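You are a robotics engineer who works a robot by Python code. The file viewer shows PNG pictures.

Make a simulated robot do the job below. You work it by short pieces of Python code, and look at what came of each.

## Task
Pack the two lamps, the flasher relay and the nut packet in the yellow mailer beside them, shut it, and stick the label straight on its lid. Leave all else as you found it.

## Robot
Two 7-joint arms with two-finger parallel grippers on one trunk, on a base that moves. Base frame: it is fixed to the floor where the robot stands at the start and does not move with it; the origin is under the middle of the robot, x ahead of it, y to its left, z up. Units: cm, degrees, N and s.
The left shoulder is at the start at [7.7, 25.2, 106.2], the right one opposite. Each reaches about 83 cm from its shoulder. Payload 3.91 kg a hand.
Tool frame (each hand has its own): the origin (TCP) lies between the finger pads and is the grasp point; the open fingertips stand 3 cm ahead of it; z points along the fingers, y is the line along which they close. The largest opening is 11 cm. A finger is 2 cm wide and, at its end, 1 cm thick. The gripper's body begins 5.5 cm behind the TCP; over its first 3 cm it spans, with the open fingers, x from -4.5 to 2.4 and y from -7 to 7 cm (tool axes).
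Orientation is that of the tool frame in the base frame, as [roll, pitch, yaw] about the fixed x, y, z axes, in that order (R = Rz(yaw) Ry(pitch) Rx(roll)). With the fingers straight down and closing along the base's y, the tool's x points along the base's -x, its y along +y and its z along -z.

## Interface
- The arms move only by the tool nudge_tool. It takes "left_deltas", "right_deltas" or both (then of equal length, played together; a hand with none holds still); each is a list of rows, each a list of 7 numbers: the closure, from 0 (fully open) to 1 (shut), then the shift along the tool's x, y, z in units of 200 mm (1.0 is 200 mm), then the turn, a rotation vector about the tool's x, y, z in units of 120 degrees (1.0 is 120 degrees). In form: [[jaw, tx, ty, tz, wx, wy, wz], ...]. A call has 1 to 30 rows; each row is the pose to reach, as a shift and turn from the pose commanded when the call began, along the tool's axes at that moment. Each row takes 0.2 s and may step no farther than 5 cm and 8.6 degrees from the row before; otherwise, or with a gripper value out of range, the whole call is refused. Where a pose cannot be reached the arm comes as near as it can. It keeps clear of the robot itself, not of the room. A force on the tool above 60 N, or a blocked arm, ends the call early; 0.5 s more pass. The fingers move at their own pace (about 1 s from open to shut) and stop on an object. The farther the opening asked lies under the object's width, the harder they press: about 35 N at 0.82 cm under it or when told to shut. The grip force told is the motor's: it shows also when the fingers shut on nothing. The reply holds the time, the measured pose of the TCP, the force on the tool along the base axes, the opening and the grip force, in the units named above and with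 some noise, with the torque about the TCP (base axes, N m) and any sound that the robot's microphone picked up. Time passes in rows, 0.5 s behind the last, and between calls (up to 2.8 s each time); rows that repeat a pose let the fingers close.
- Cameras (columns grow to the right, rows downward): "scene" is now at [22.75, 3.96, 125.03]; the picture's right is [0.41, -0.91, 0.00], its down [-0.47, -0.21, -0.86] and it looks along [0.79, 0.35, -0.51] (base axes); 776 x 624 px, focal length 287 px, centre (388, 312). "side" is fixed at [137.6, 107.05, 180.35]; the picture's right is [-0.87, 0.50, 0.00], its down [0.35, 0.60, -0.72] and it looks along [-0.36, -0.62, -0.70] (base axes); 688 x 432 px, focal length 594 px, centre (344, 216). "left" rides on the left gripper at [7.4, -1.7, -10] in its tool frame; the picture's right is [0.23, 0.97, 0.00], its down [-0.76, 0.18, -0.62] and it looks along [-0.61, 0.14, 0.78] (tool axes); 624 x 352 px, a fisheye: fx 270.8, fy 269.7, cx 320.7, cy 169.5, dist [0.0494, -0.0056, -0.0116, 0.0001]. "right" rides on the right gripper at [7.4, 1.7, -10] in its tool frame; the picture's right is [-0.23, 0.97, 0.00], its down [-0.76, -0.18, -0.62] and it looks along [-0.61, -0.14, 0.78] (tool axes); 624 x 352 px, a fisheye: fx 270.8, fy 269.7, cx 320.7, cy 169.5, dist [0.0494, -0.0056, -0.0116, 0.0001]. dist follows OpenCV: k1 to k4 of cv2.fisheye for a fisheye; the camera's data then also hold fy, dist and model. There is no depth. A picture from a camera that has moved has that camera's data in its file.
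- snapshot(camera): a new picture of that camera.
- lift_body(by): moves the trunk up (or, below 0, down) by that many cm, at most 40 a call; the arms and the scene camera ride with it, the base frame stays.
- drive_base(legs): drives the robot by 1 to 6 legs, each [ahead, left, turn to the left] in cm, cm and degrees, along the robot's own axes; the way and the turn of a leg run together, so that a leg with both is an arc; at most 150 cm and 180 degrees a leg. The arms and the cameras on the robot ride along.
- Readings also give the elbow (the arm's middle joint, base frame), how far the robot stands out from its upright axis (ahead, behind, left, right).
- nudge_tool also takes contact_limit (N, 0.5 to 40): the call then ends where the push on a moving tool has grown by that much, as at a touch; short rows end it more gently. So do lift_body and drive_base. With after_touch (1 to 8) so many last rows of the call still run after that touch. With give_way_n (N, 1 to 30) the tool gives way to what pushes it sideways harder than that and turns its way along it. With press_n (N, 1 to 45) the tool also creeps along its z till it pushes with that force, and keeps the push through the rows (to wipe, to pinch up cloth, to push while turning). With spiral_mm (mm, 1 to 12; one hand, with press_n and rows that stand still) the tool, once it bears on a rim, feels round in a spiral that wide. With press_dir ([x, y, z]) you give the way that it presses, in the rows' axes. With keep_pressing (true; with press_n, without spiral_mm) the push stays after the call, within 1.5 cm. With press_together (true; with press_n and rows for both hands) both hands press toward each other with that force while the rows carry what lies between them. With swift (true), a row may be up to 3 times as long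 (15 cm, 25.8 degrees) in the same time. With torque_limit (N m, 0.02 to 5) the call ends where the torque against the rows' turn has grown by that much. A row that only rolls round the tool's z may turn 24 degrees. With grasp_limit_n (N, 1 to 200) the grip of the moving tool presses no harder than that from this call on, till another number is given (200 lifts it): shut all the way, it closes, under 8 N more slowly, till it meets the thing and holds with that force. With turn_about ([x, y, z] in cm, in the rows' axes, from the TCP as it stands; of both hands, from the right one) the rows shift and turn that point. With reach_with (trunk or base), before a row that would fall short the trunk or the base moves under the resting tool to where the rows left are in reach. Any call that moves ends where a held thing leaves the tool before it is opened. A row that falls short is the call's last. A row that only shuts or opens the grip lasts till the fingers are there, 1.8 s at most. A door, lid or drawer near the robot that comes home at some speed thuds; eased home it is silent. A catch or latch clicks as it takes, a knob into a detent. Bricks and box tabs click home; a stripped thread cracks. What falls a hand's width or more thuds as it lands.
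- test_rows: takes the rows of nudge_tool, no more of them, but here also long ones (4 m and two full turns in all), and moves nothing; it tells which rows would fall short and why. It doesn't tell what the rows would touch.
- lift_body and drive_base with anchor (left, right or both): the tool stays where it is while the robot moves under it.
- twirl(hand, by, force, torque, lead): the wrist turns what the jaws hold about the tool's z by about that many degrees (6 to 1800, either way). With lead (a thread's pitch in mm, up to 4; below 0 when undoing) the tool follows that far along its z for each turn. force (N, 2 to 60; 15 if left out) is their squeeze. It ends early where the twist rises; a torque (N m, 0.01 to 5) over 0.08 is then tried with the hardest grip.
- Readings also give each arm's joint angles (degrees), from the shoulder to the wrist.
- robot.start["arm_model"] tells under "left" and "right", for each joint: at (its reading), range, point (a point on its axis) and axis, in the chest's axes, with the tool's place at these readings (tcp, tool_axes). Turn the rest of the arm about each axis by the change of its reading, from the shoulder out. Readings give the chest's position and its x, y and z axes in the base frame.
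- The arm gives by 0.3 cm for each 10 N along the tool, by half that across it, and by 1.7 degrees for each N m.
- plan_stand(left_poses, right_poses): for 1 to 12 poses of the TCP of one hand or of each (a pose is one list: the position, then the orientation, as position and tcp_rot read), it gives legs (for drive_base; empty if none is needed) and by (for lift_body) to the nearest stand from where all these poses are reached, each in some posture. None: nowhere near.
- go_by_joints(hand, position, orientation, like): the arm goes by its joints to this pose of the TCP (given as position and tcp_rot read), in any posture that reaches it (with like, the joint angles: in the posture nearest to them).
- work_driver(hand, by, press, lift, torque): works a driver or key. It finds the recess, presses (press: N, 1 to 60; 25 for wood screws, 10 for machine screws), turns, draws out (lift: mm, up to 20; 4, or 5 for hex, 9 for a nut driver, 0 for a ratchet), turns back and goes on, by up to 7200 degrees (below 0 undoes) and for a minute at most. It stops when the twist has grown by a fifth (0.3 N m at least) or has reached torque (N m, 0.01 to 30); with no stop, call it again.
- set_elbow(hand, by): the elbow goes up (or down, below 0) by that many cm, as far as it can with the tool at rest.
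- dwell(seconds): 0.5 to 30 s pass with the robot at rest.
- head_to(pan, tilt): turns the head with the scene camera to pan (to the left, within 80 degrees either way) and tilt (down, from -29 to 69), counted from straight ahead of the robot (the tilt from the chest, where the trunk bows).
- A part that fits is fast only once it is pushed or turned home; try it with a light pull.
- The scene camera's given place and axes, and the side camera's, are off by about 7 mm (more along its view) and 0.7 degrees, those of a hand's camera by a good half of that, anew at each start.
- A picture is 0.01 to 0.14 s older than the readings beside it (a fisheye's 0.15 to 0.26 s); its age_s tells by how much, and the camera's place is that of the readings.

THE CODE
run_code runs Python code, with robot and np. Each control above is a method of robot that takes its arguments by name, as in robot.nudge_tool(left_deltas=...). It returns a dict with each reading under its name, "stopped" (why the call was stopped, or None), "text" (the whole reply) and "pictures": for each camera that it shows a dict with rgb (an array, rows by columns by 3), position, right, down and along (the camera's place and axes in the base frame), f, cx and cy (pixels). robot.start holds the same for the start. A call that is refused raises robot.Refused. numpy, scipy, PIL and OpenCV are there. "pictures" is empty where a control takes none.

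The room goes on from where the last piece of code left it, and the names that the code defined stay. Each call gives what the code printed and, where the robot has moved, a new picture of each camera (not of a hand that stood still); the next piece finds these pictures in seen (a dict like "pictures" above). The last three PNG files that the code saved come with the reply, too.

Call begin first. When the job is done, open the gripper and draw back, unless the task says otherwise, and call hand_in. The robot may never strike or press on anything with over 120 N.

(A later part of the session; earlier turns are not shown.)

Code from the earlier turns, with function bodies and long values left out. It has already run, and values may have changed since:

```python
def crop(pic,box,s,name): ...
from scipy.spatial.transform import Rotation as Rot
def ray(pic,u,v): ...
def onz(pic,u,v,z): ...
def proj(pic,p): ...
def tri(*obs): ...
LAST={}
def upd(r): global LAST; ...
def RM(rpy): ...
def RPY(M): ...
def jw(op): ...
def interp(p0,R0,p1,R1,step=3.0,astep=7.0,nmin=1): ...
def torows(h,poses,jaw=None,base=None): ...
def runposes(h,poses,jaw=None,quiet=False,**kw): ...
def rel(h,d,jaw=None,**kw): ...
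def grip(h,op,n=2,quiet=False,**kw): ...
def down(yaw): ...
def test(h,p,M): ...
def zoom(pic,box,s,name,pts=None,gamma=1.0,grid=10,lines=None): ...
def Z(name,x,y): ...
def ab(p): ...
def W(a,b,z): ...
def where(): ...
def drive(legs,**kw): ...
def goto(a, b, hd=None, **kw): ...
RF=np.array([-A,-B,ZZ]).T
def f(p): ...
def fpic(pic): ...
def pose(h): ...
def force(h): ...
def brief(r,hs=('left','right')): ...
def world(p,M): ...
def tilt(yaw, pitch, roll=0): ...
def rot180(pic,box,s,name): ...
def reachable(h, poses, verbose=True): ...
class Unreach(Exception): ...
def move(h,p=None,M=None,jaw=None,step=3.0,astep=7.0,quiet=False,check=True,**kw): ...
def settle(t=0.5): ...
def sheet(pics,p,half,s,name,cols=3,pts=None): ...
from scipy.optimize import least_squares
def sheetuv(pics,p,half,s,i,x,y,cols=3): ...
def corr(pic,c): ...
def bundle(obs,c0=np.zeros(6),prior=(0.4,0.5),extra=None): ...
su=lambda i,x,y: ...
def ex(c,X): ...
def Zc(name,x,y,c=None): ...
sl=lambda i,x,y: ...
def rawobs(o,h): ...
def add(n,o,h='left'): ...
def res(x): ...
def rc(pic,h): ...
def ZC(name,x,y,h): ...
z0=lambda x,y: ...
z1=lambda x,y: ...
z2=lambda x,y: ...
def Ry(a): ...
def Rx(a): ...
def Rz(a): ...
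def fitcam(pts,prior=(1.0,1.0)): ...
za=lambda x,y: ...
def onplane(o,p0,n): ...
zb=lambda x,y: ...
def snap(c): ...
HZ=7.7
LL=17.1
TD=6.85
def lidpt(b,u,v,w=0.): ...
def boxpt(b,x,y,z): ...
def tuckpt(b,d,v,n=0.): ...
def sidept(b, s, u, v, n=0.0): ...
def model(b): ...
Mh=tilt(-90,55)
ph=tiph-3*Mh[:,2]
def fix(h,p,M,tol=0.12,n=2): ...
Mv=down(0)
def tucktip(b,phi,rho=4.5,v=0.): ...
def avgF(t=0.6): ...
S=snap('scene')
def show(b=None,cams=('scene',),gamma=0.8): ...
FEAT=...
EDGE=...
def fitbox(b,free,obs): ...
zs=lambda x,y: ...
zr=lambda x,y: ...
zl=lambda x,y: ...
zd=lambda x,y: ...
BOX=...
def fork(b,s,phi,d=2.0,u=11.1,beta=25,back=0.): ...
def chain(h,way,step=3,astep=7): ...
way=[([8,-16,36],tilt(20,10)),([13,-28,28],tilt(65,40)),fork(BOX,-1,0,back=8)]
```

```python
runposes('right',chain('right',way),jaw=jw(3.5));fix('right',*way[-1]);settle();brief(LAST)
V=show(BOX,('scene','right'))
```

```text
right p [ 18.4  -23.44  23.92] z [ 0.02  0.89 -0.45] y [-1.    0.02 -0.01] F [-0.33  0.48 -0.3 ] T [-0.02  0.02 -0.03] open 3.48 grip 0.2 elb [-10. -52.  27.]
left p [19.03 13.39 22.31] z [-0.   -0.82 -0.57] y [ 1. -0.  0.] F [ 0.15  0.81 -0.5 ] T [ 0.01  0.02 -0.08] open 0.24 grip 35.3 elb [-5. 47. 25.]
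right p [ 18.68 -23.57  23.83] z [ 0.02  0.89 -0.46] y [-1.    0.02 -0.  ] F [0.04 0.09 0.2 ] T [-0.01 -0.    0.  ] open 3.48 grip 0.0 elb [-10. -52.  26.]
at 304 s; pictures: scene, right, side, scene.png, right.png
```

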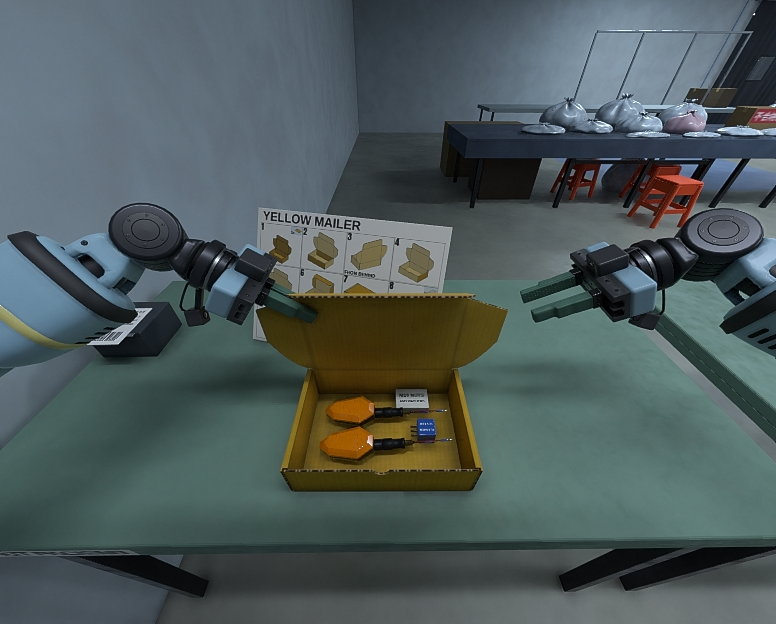

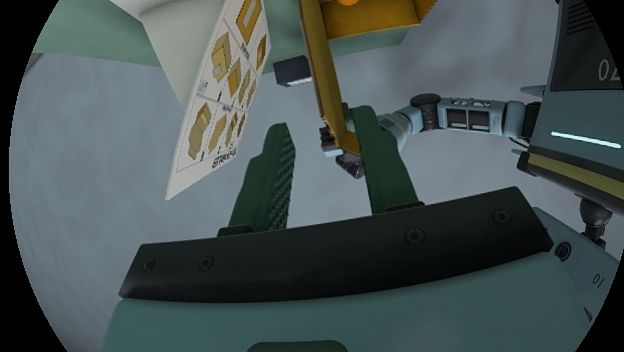

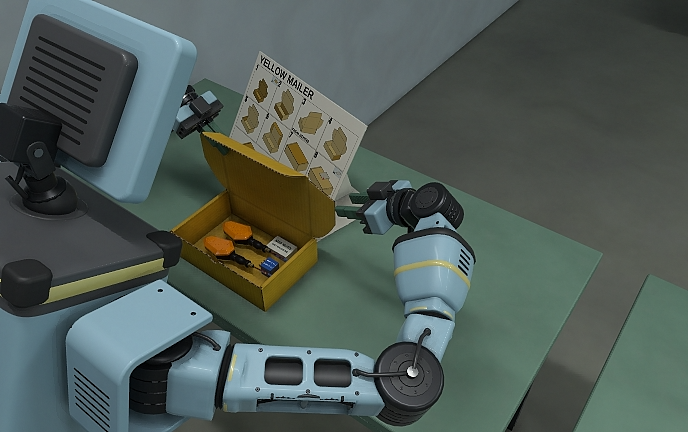

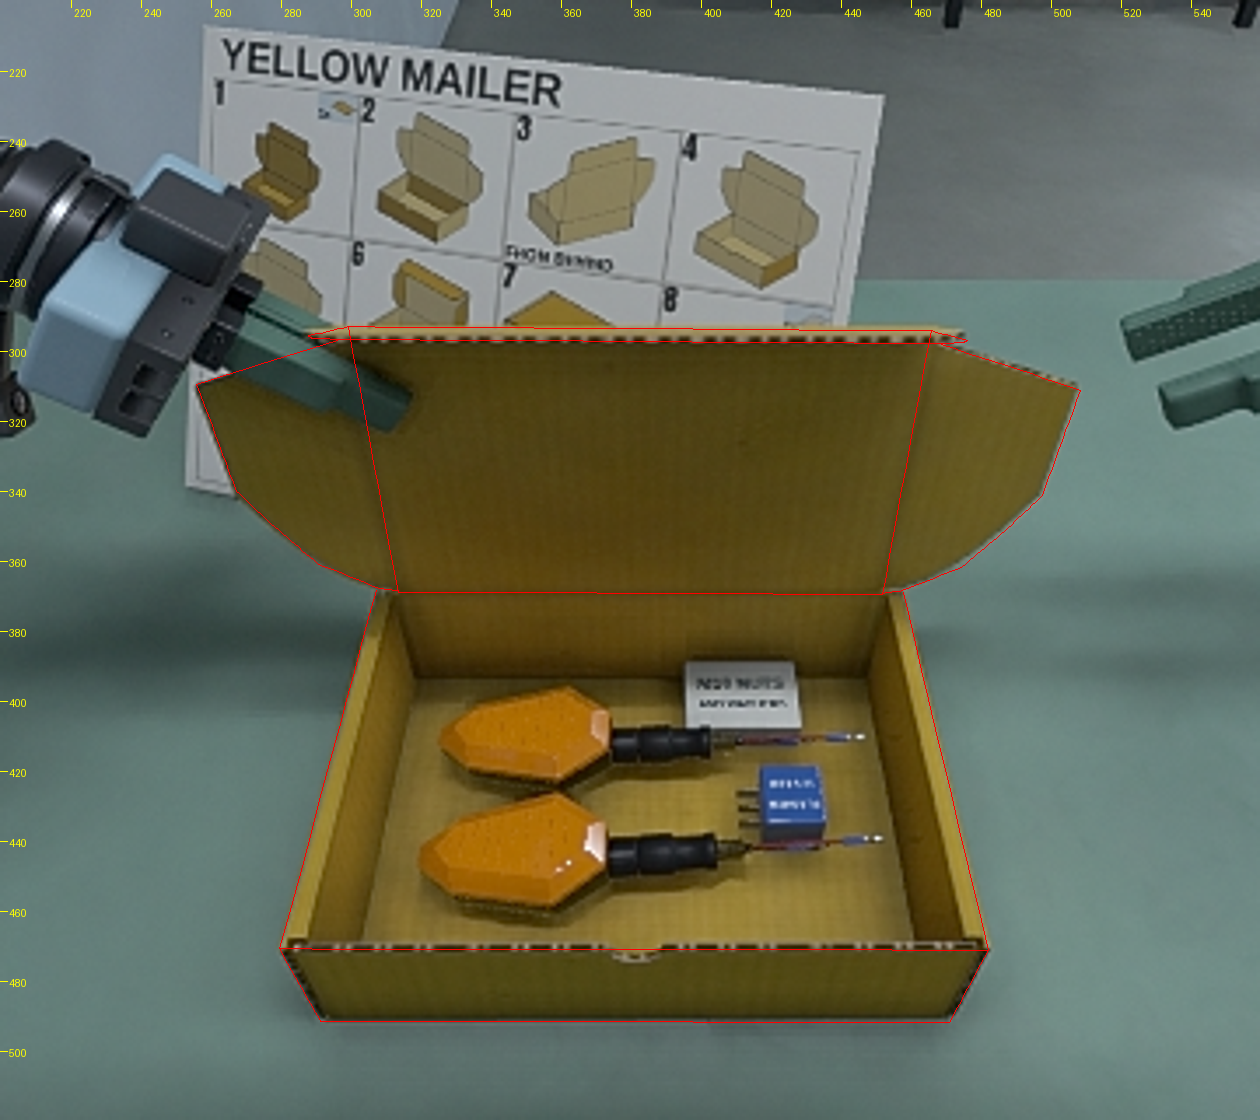

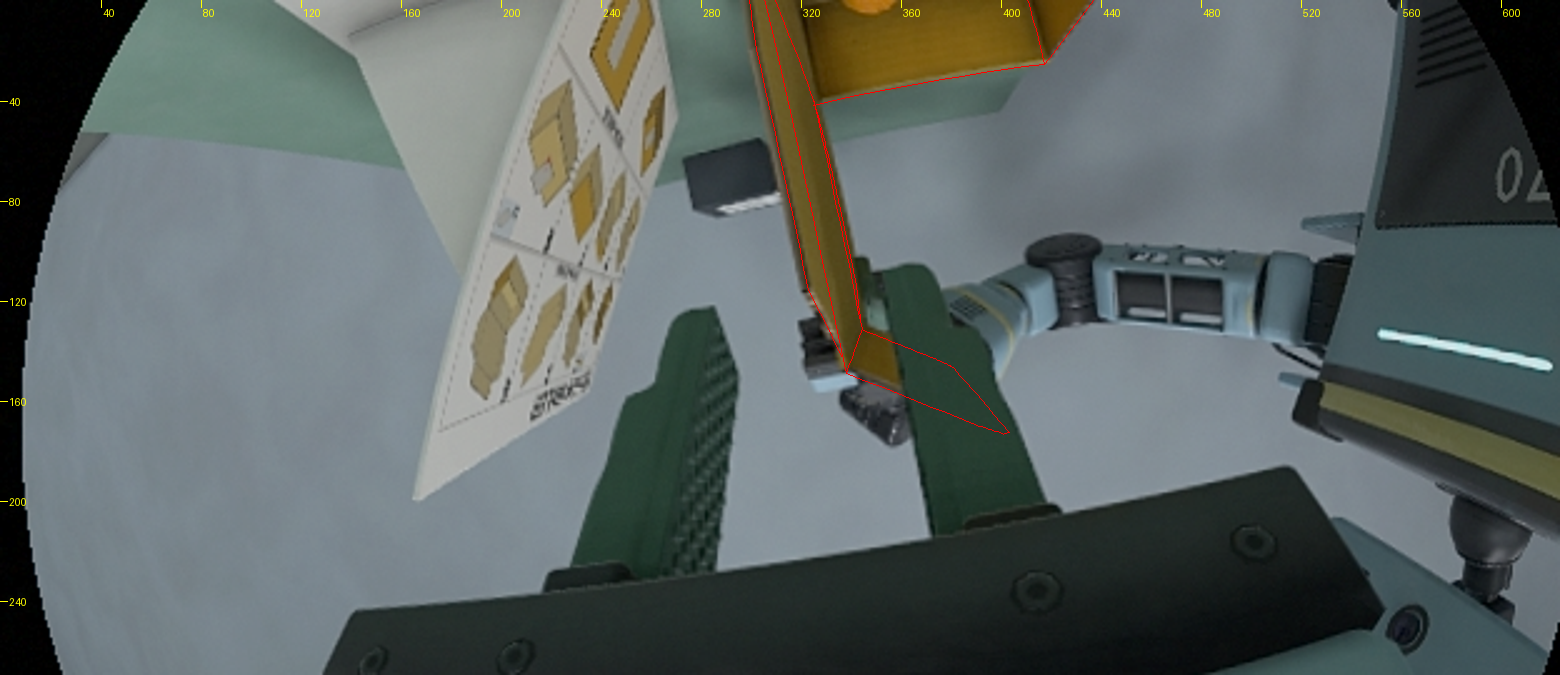

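```python
move('right',*fork(BOX,-1,0),step=1.2,contact_limit=3);fix('right',*fork(BOX,-1,0))
grip('right',0.6,n=3)
for a0,a1 in[(0,25),(25,50)]:
    r=runposes('right',[fork(BOX,-1,a) for a in np.linspace(a0,a1,6)[1:]],quiet=True,contact_limit=10)
    print(a1,r['stopped'],pose('right')[0],LAST['right_opening'],*avgF())
    if r['stopped']:break
V=show(dict(BOX,R=47),('scene',))
```

```text
right p [ 18.58 -16.19  20.26] z [ 0.01  0.89 -0.45] y [-1.    0.01 -0.  ] F [ 0.05 -0.13 -0.3 ] T [0.02 0.02 0.03] open 3.48 grip 0.1 elb [ -7. -50.  25.]
right p [ 18.74 -16.24  20.08] z [ 0.01  0.89 -0.46] y [-1.    0.01  0.  ] F [ 0.21 -0.75 -0.5 ] T [0.   0.01 0.  ] open 0.71 grip 0.0 elb [ -7. -50.  25.]
25 None [ 16.69 -16.05  20.14] 0.57 [-1.45  0.43 -0.4 ] [2.47 0.86 0.2 ] [ 0.02 -0.11 -0.3 ] [-0.    0.02  0.04]
50 None [ 15.26 -14.67  20.12] 0.58 [-0.81  2.34  0.3 ] [-0.42 -2.88  0.8 ] [ 0.04 -0.04 -0.23] [ 0.01 -0.    0.04]
at 316 s; pictures: scene, right, side, scene.png
```

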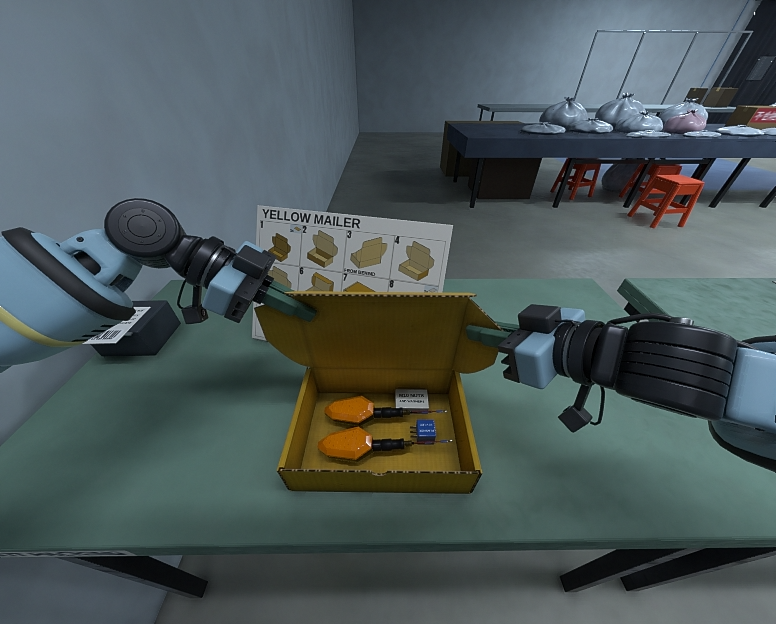

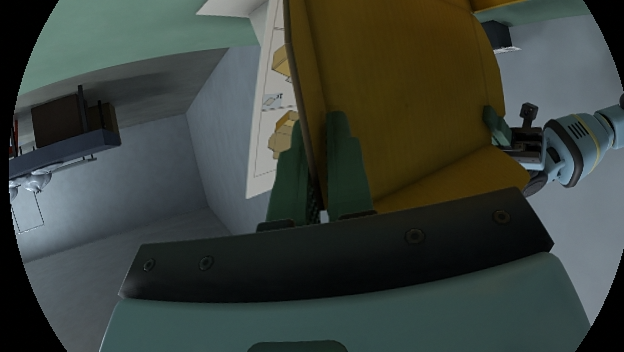

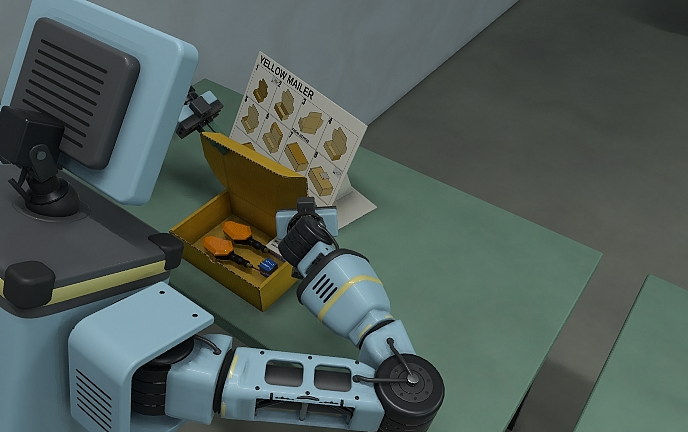

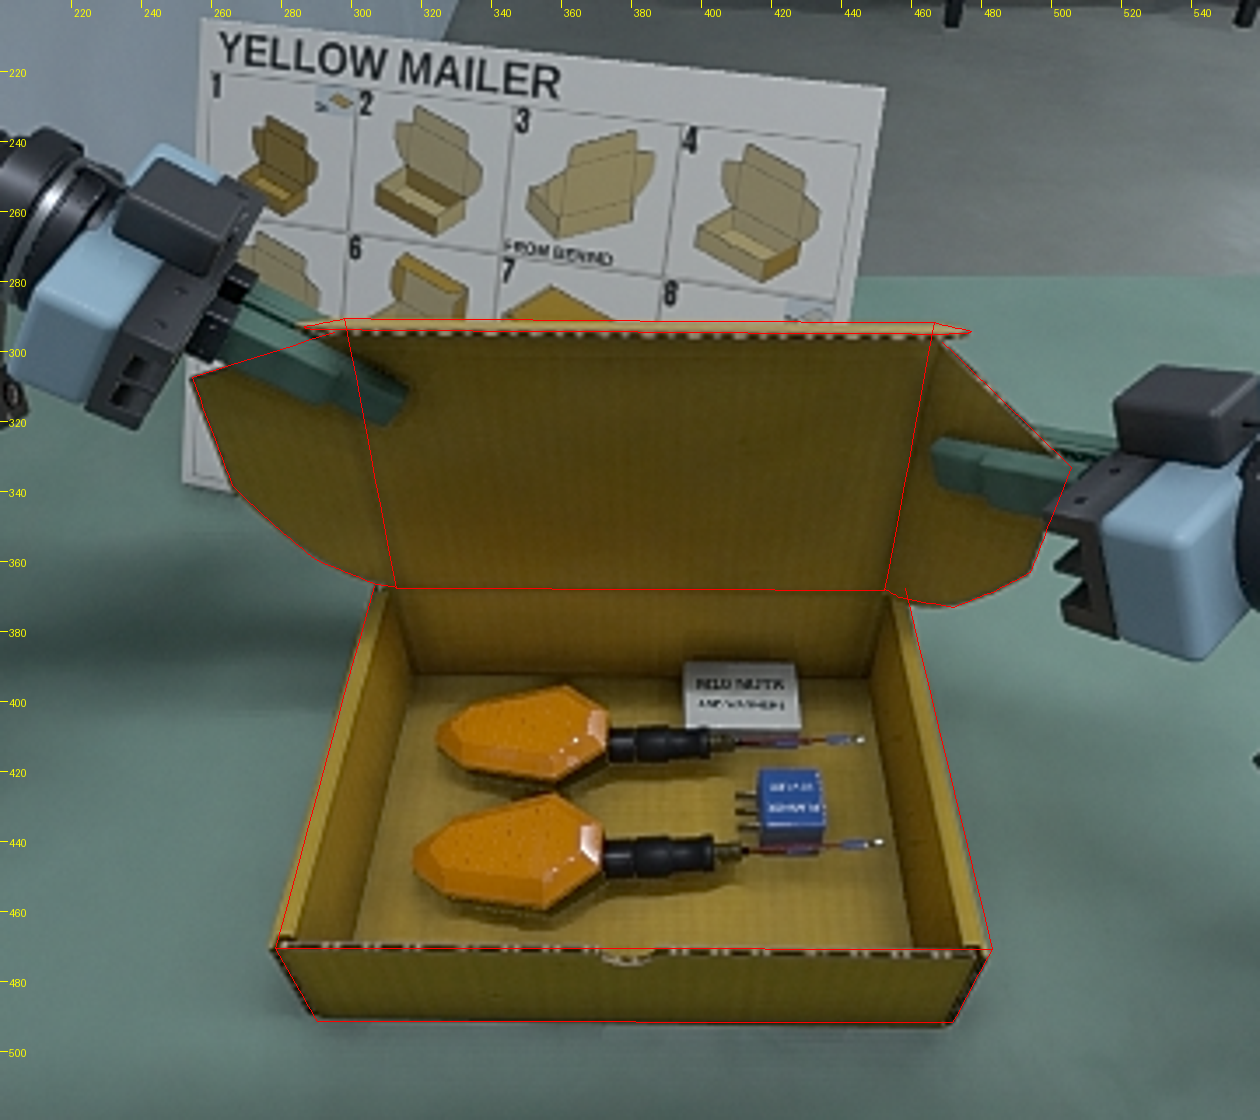

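```python
for a0,a1 in[(50,70),(70,85),(85,100)]:
    r=runposes('right',[fork(BOX,-1,a) for a in np.linspace(a0,a1,5)[1:]],quiet=True,contact_limit=10)
    print(a1,r['stopped'],pose('right')[0],LAST['right_opening'],*avgF())
    if r['stopped']:break
V=show(dict(BOX,R=97),('scene','right'))
```

```text
70 None [ 14.25 -13.07  20.11] 0.58 [-1.6   0.83  0.9 ] [ 0.86 -1.49 -0.5 ] [-0.   -0.08 -0.3 ] [-0.    0.01  0.04]
85 None [ 14.07 -11.96  20.04] 0.58 [-0.29  1.56 -0.5 ] [ 0.3 -2.   1.2] [ 0.02 -0.06 -0.3 ] [0.03 0.05 0.05]
100 None [ 14.25 -10.68  19.82] 0.58 [1.28 2.83 0.2 ] [-1.33 -1.48 -1.4 ] [-0.03  0.03 -0.23] [ 0.03 -0.    0.03]
at 321 s; pictures: scene, right, side, scene.png, right.png
```

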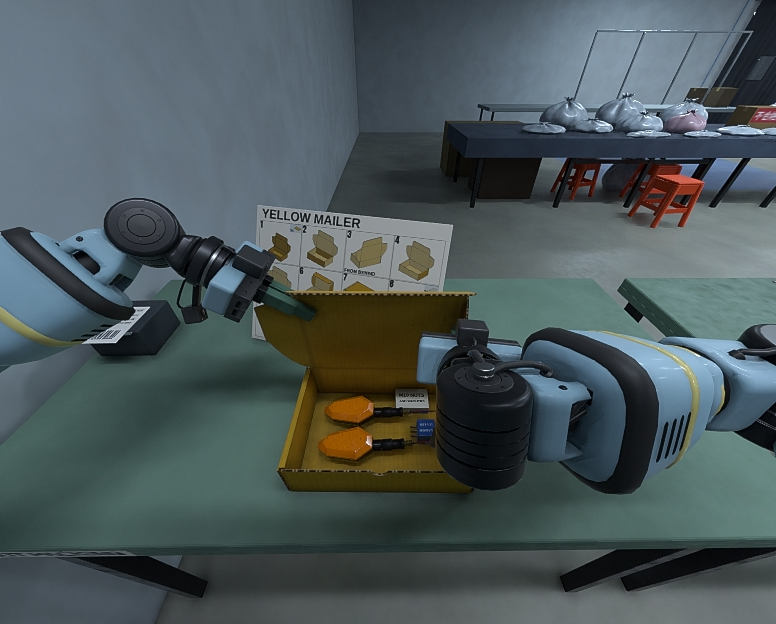

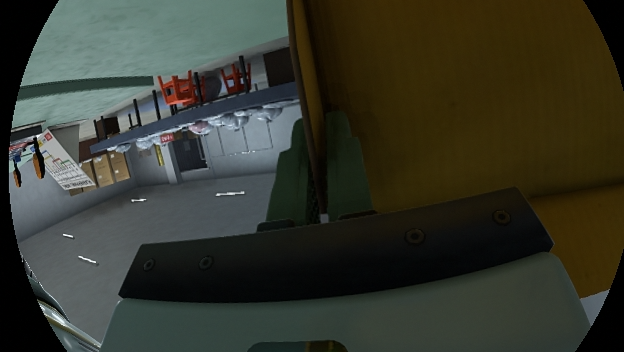

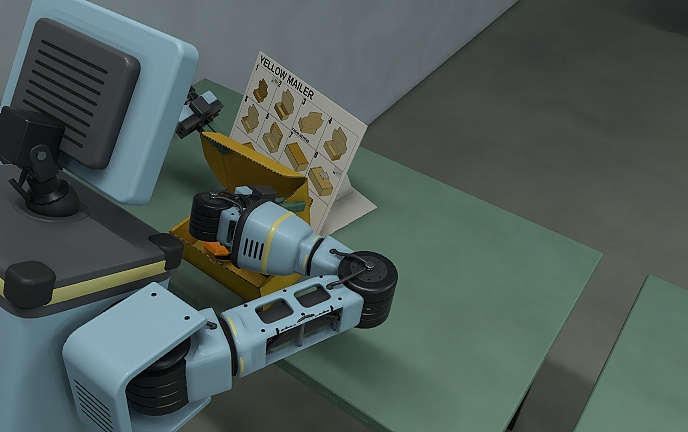

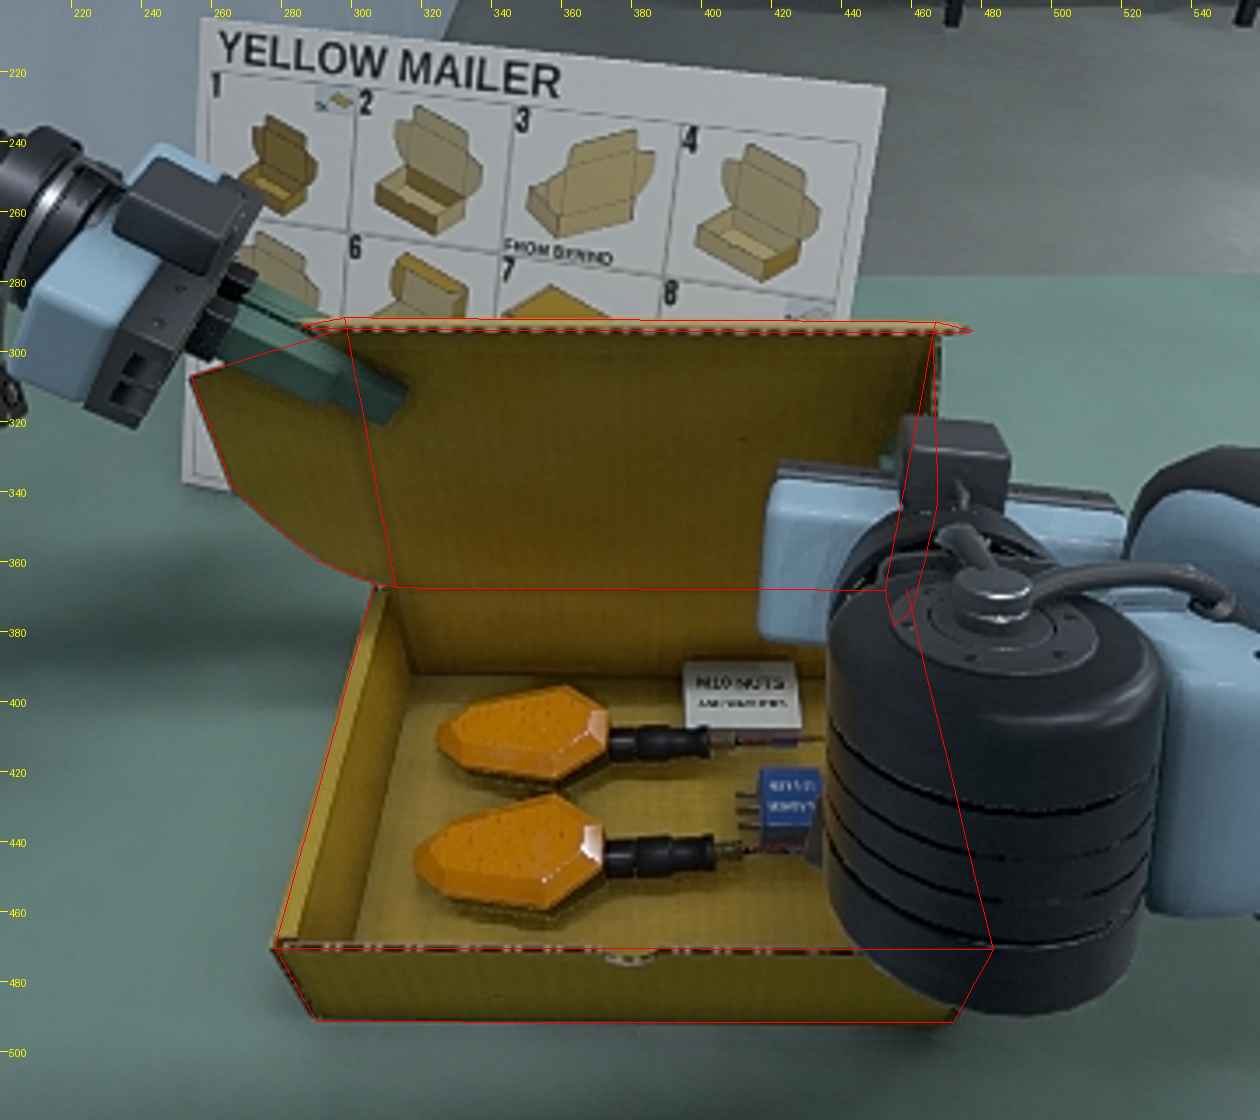

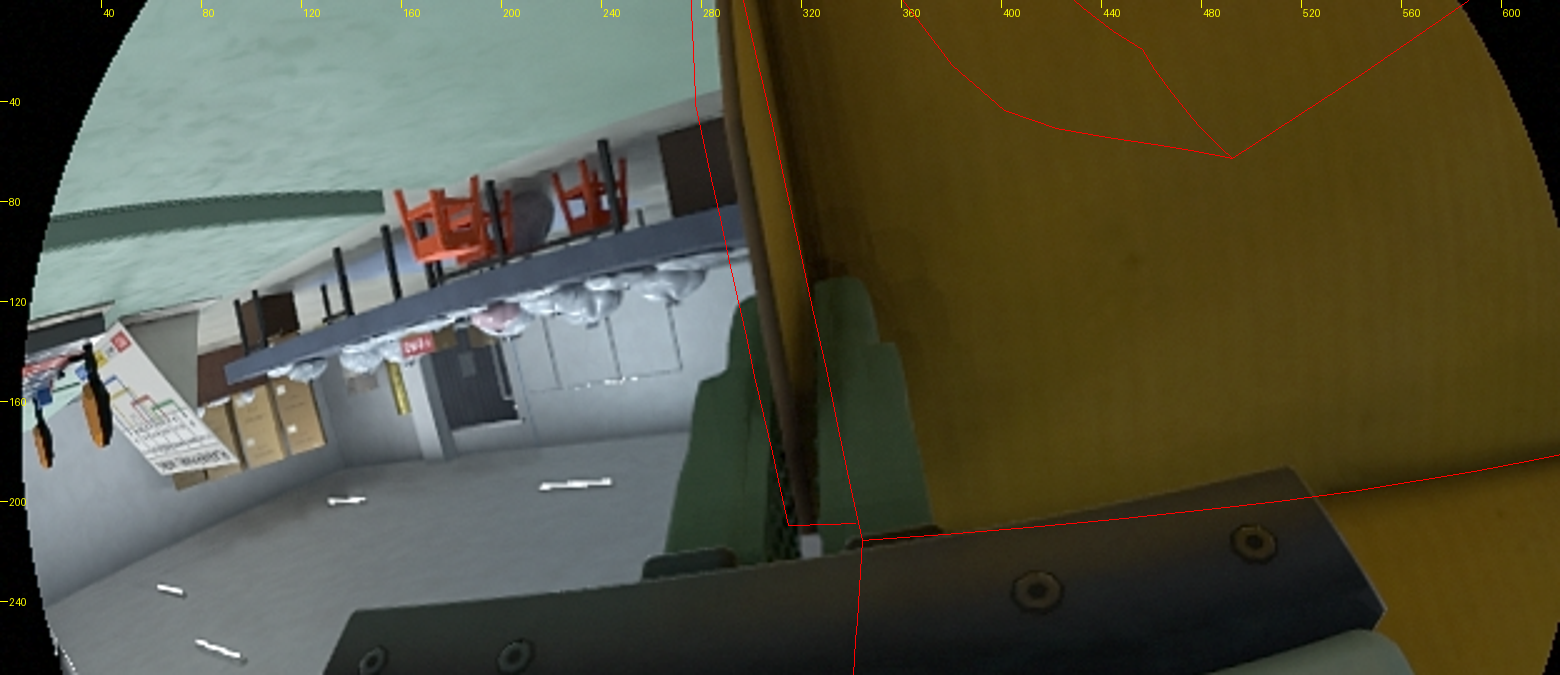

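```python
r=runposes('right',[fork(BOX,-1,a) for a in np.linspace(100,68,7)[1:]],quiet=True,contact_limit=10)
print(*avgF())
grip('right',3.0,n=3);settle()
V=show(dict(BOX,R=68),('scene','right'))
```

```text
[-1.05  0.58  0.5 ] [ 1.36  0.59 -0.4 ] [-0.    0.04 -0.23] [ 0.03 -0.    0.02]
right p [ 14.21 -13.22  20.23] z [ 0.85  0.3  -0.43] y [-0.36  0.93 -0.04] F [ 0.16 -0.62 -0.1 ] T [-0.02  0.02 -0.02] open 2.98 grip 0.1 elb [ -7. -50.  28.]
at 325 s; pictures: scene, right, side, scene.png, right.png
```

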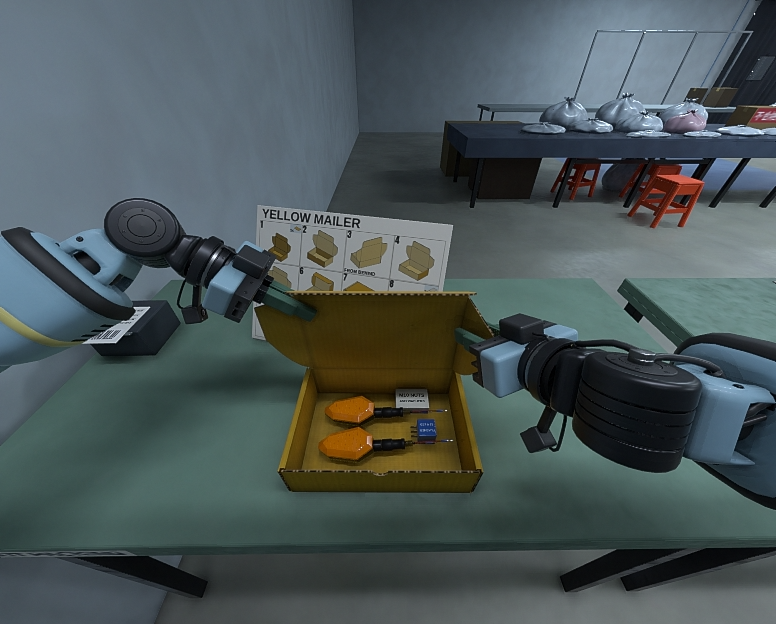

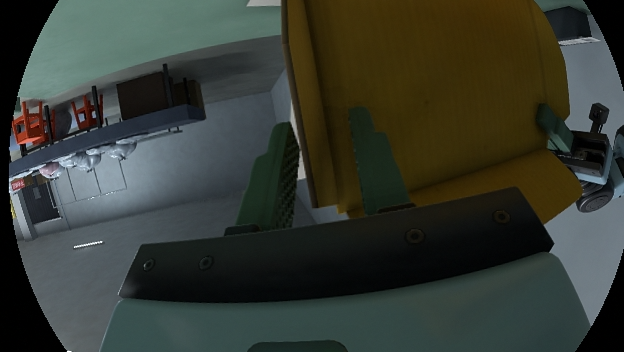

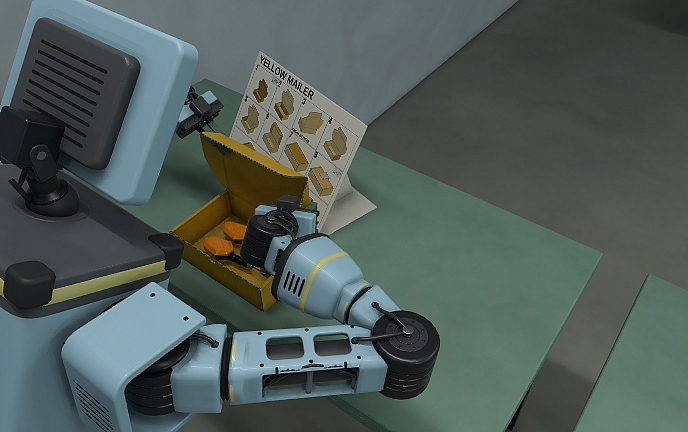

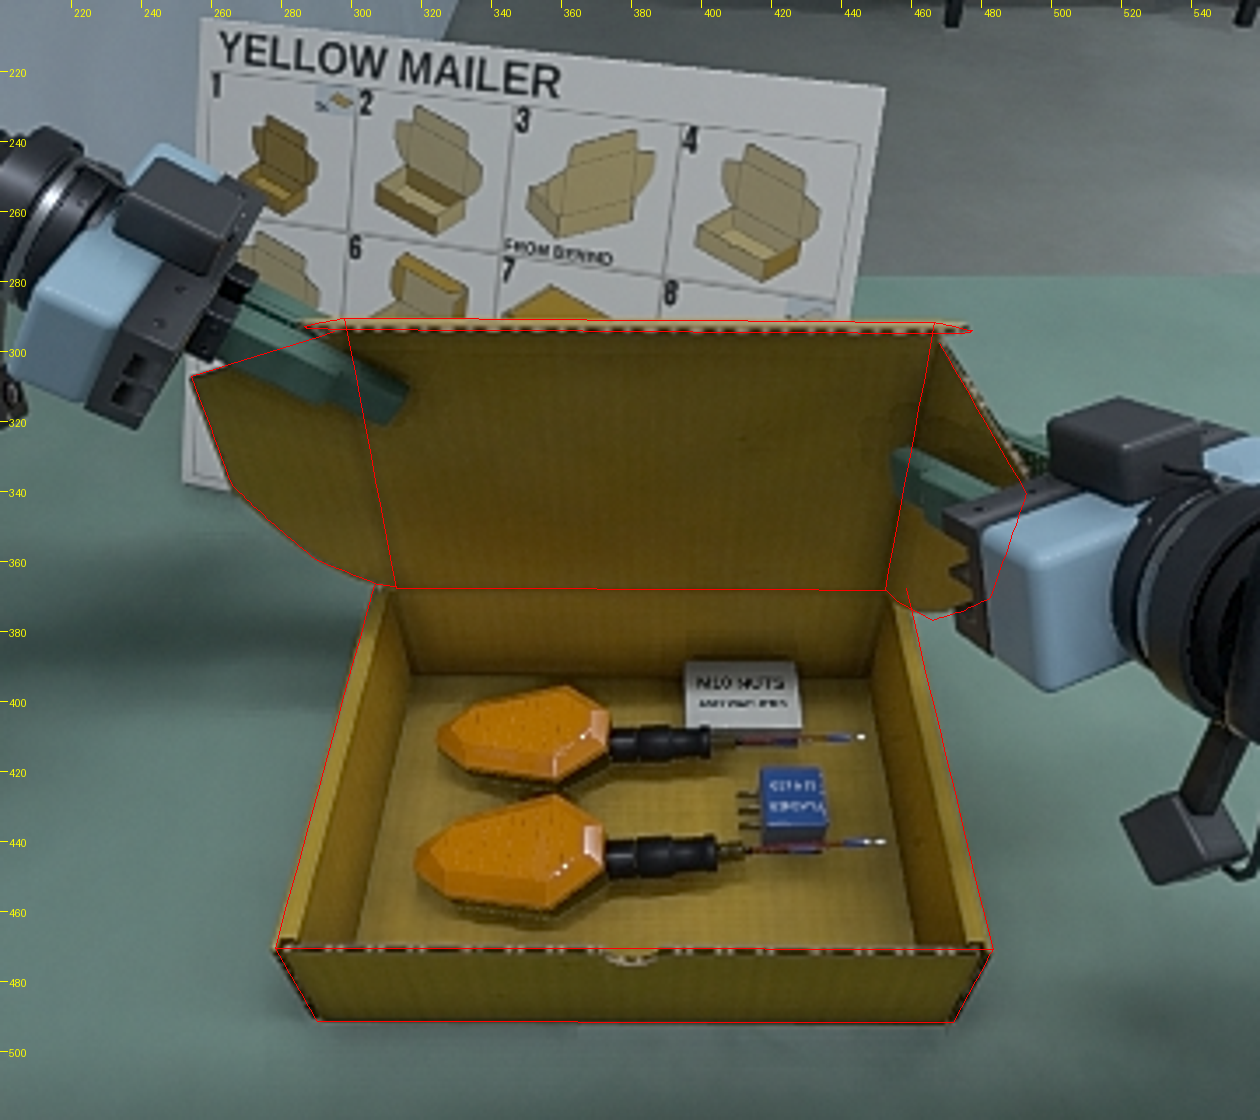

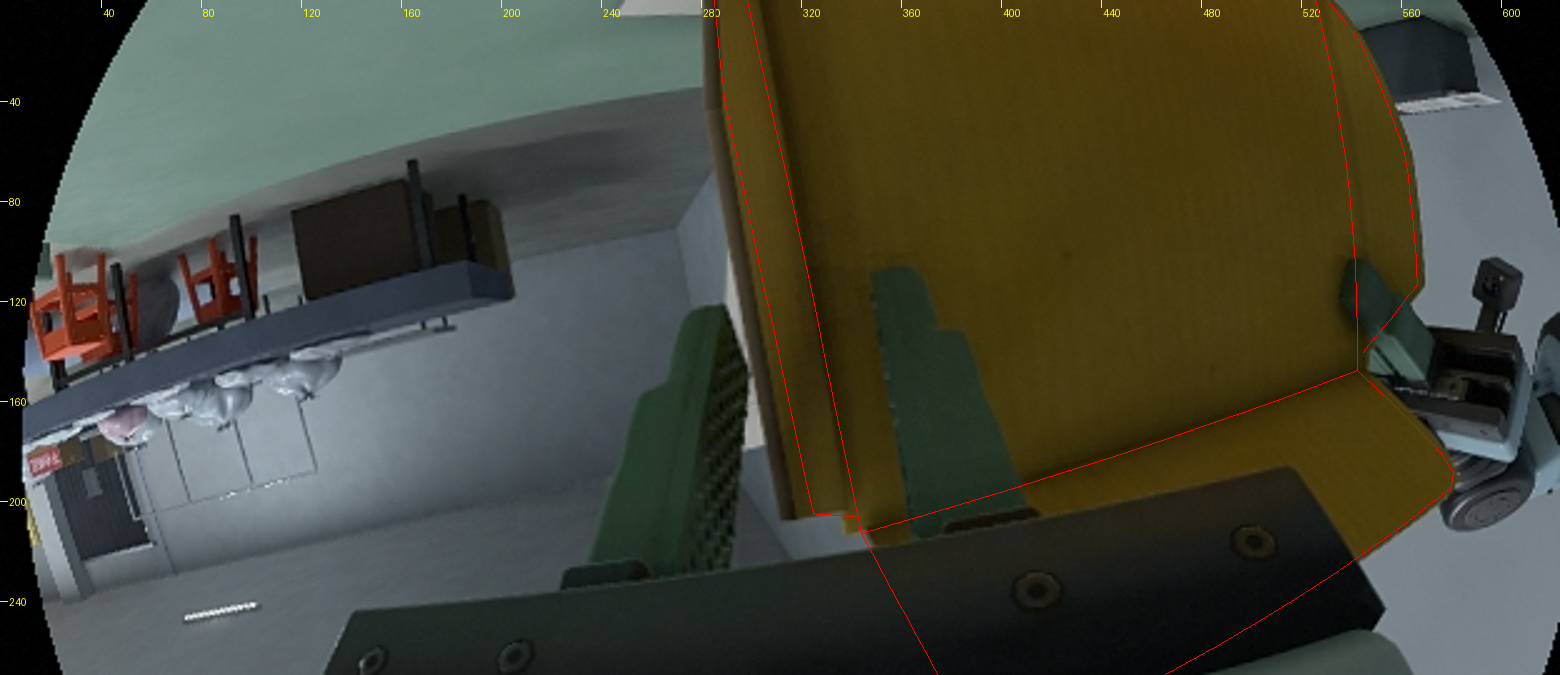

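```python
BOX=fitbox(dict(BOX,R=64.),['R'],[('fRt',zr(786,519))])
grip('left',3.0,n=3)
move('left',*fork(BOX,1,0),step=1.0,contact_limit=3);fix('left',*fork(BOX,1,0))
fix('right',*fork(BOX,-1,BOX['R']));settle()
V=show(BOX,('scene','right','left'))
```

```text
{'x': 19.0, 'y': 0.56, 'yaw': -0.9, 'al': 89.95, 't': 57.4, 'L': 0.0, 'R': 64.34} rms 0.31
left p [18.98 13.22 22.19] z [ 0.   -0.82 -0.57] y [1. 0. 0.] F [ 0.26  0.1  -0.2 ] T [-0.03  0.03  0.04] open 2.96 grip 0.1 elb [-4. 47. 25.]
left p [19.39 17.59 20.15] z [-0.02 -0.89 -0.46] y [ 1.   -0.02  0.  ] F [ 0.31 -0.03  0.2 ] T [-0.01 -0.02  0.01] open 2.96 grip 0.1 elb [-7. 49. 23.]
at 331 s; pictures: scene, right, left, side, scene.png, right.png, left.png
```

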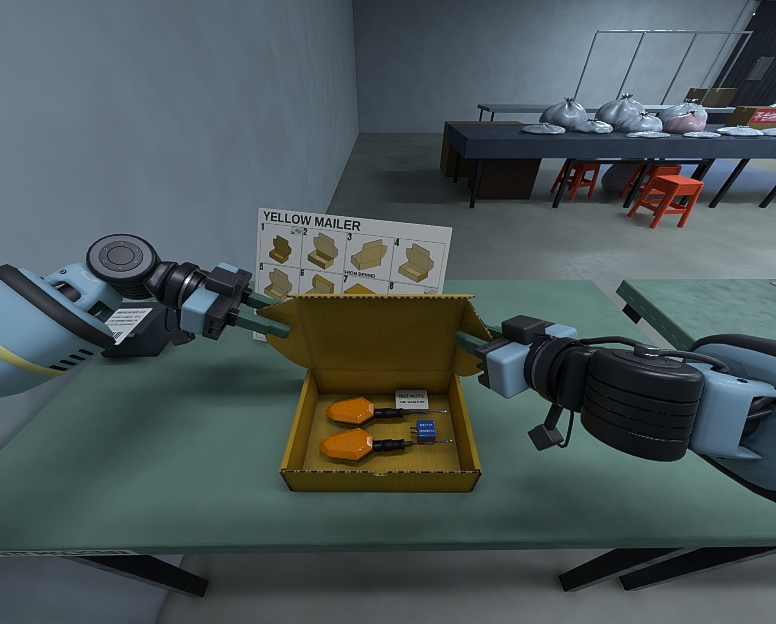

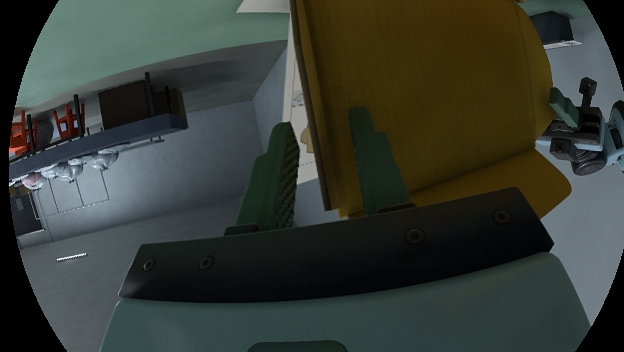

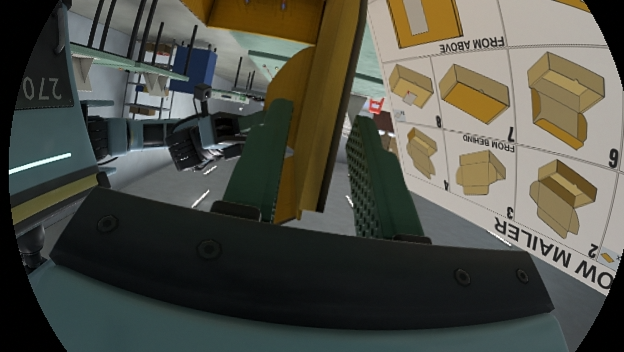

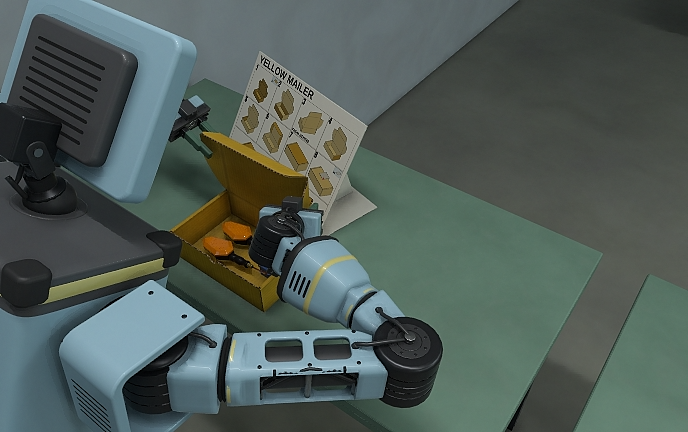

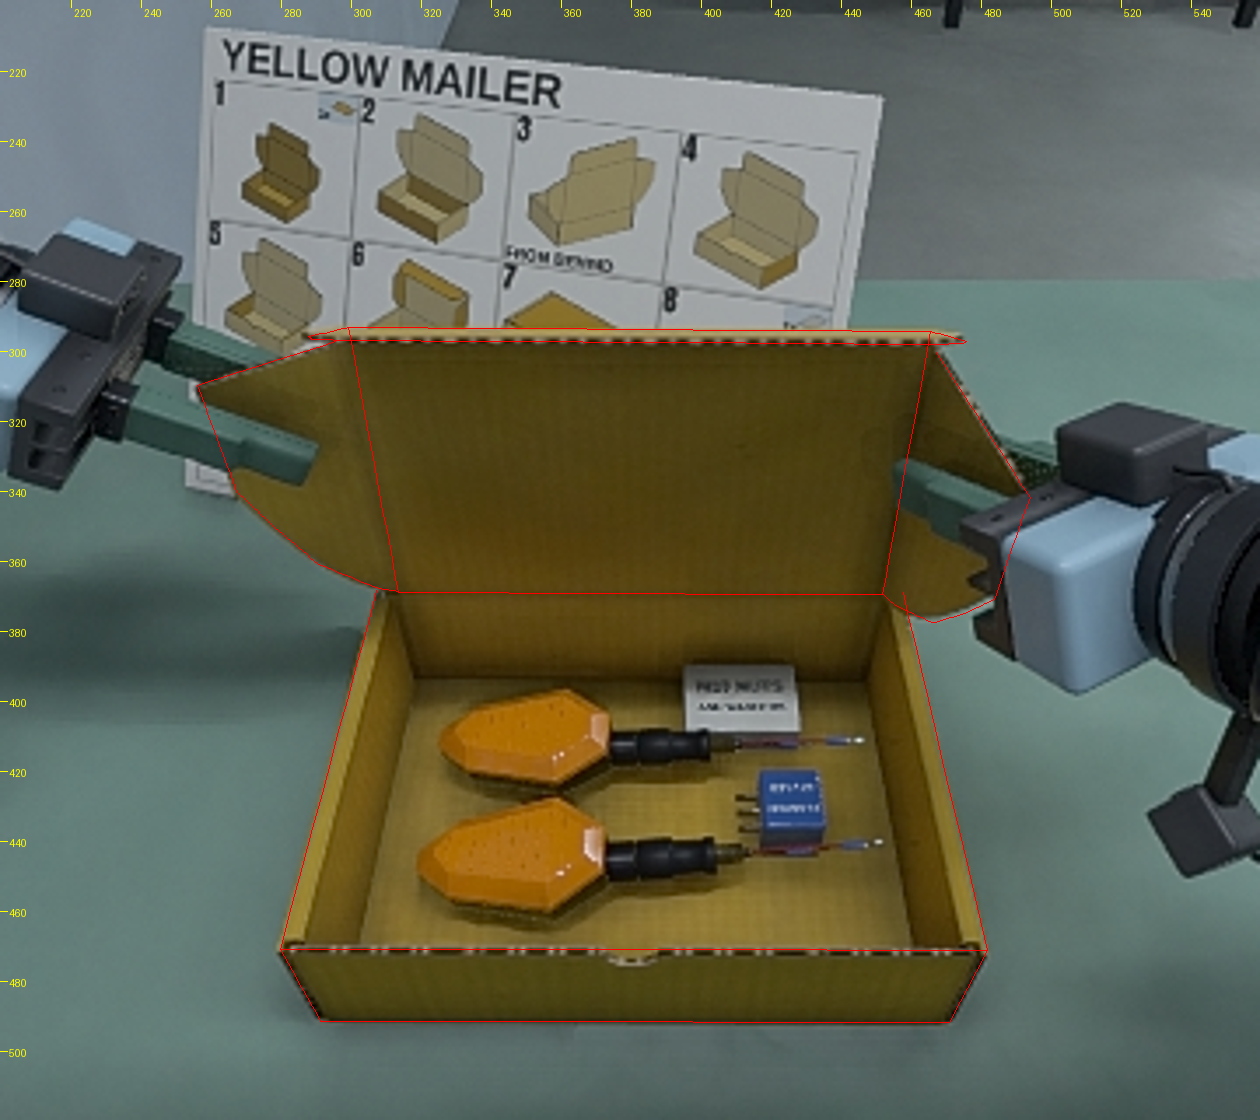

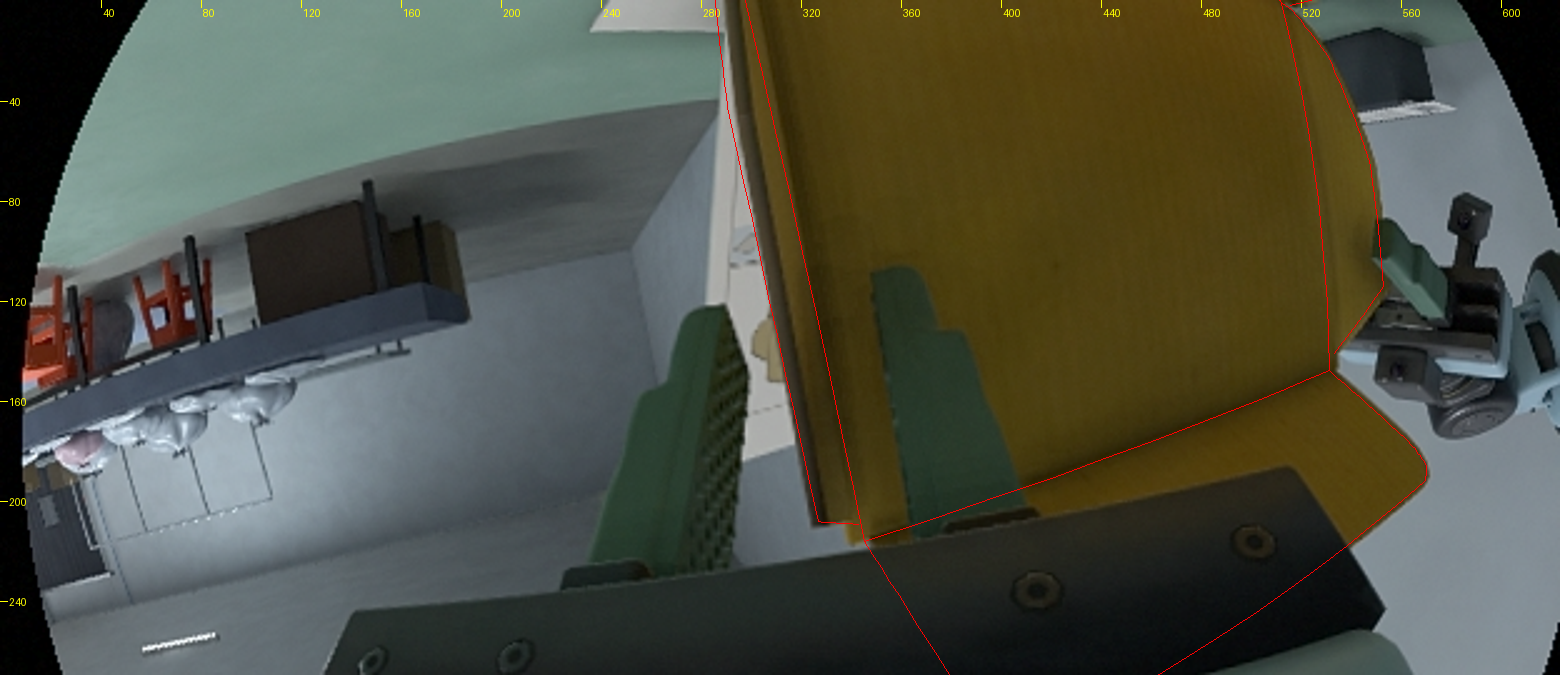

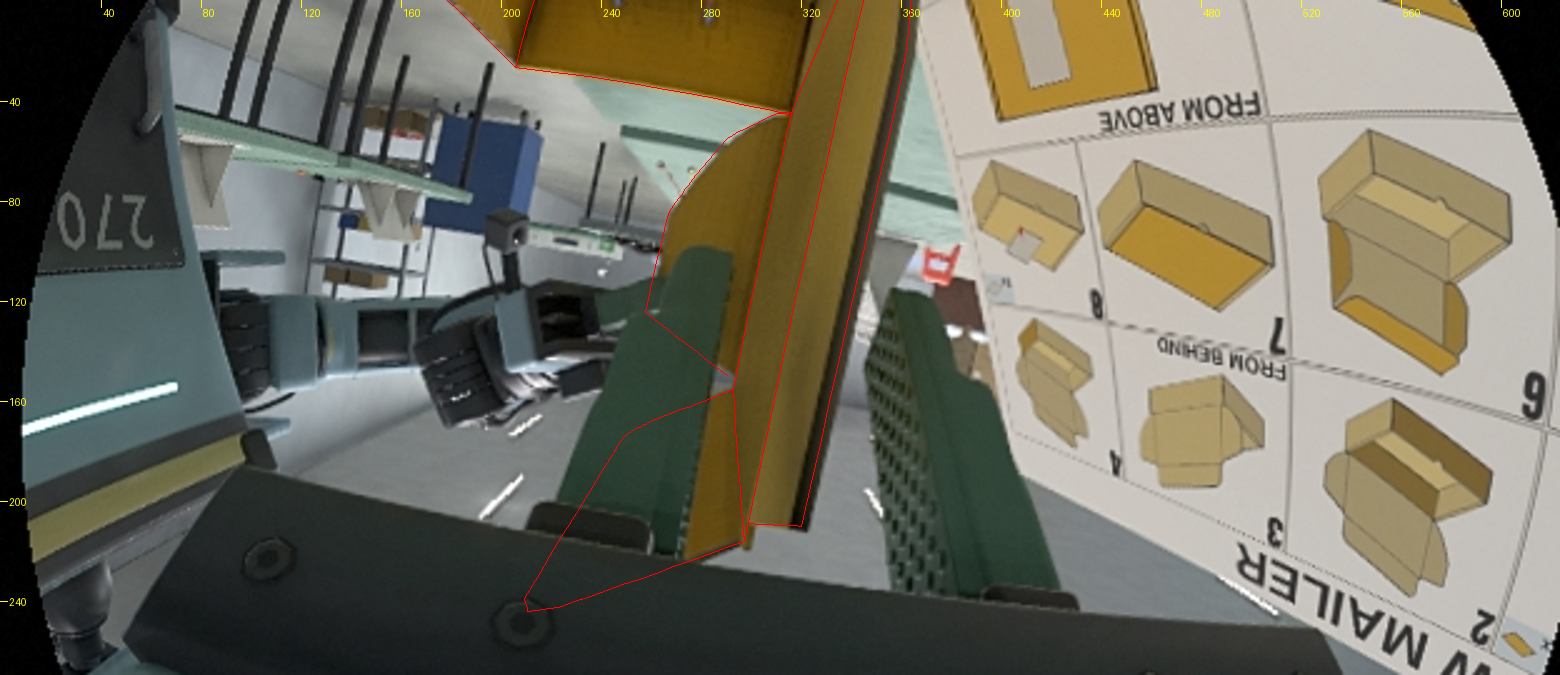

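```python
assert reachable('left',[fork(BOX,1,a) for a in range(5,105,5)])
grip('right',0,n=3,grasp_limit_n=25)
grip('left',0.6,n=3)
for a0,a1 in[(0,25),(25,50),(50,75),(75,99)]:
    r=runposes('left',[fork(BOX,1,a) for a in np.linspace(a0,a1,6)[1:]],quiet=True,contact_limit=10)
    print(a1,r['stopped'],pose('left')[0],LAST['left_opening'],*avgF())
    if r['stopped']:break
V=show(dict(BOX,L=99),('scene','right'))
```

```text
right p [ 14.39 -13.78  19.97] z [ 0.82  0.37 -0.44] y [-0.43  0.9  -0.02] F [-0.79 -1.51  1.4 ] T [ 0.42 -0.04 -0.02] open 0.24 grip 21.4 elb [ -8. -50.  28.]
left p [18.99 17.47 20.17] z [-0.01 -0.89 -0.46] y [ 1.   -0.01 -0.01] F [-0.26 -0.1  -0.2 ] T [ 0.05 -0.    0.02] open 0.55 grip 0.0 elb [-7. 49. 23.]
25 None [17.42 17.05 20.1 ] 0.6 [0.11 1.71 0.7 ] [ 0.77 -0.24 -0.4 ] [ 0.03  0.03 -0.05] [ 0.4  -0.14 -0.02]
50 None [15.55 15.87 20.13] 0.59 [0.37 2.03 0.1 ] [ 0.49 -2.31 -0.1 ] [-0.03 -0.02 -0.05] [ 0.38 -0.07 -0.08]
75 None [14.67 14.06 20.1 ] 0.6 [-0.27  3.52  1.1 ] [ 0.19 -2.5   1.  ] [-0.02 -0.04 -0.02] [ 0.4  -0.08 -0.09]
99 None [14.57 12.27 20.07] 0.61 [0.96 5.27 0.8 ] [ 0.33 -2.67  0.7 ] [ 0.01 -0.06  0.13] [ 0.4  -0.09 -0.12]
at 343 s; pictures: scene, right, left, side, scene.png, right.png
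```

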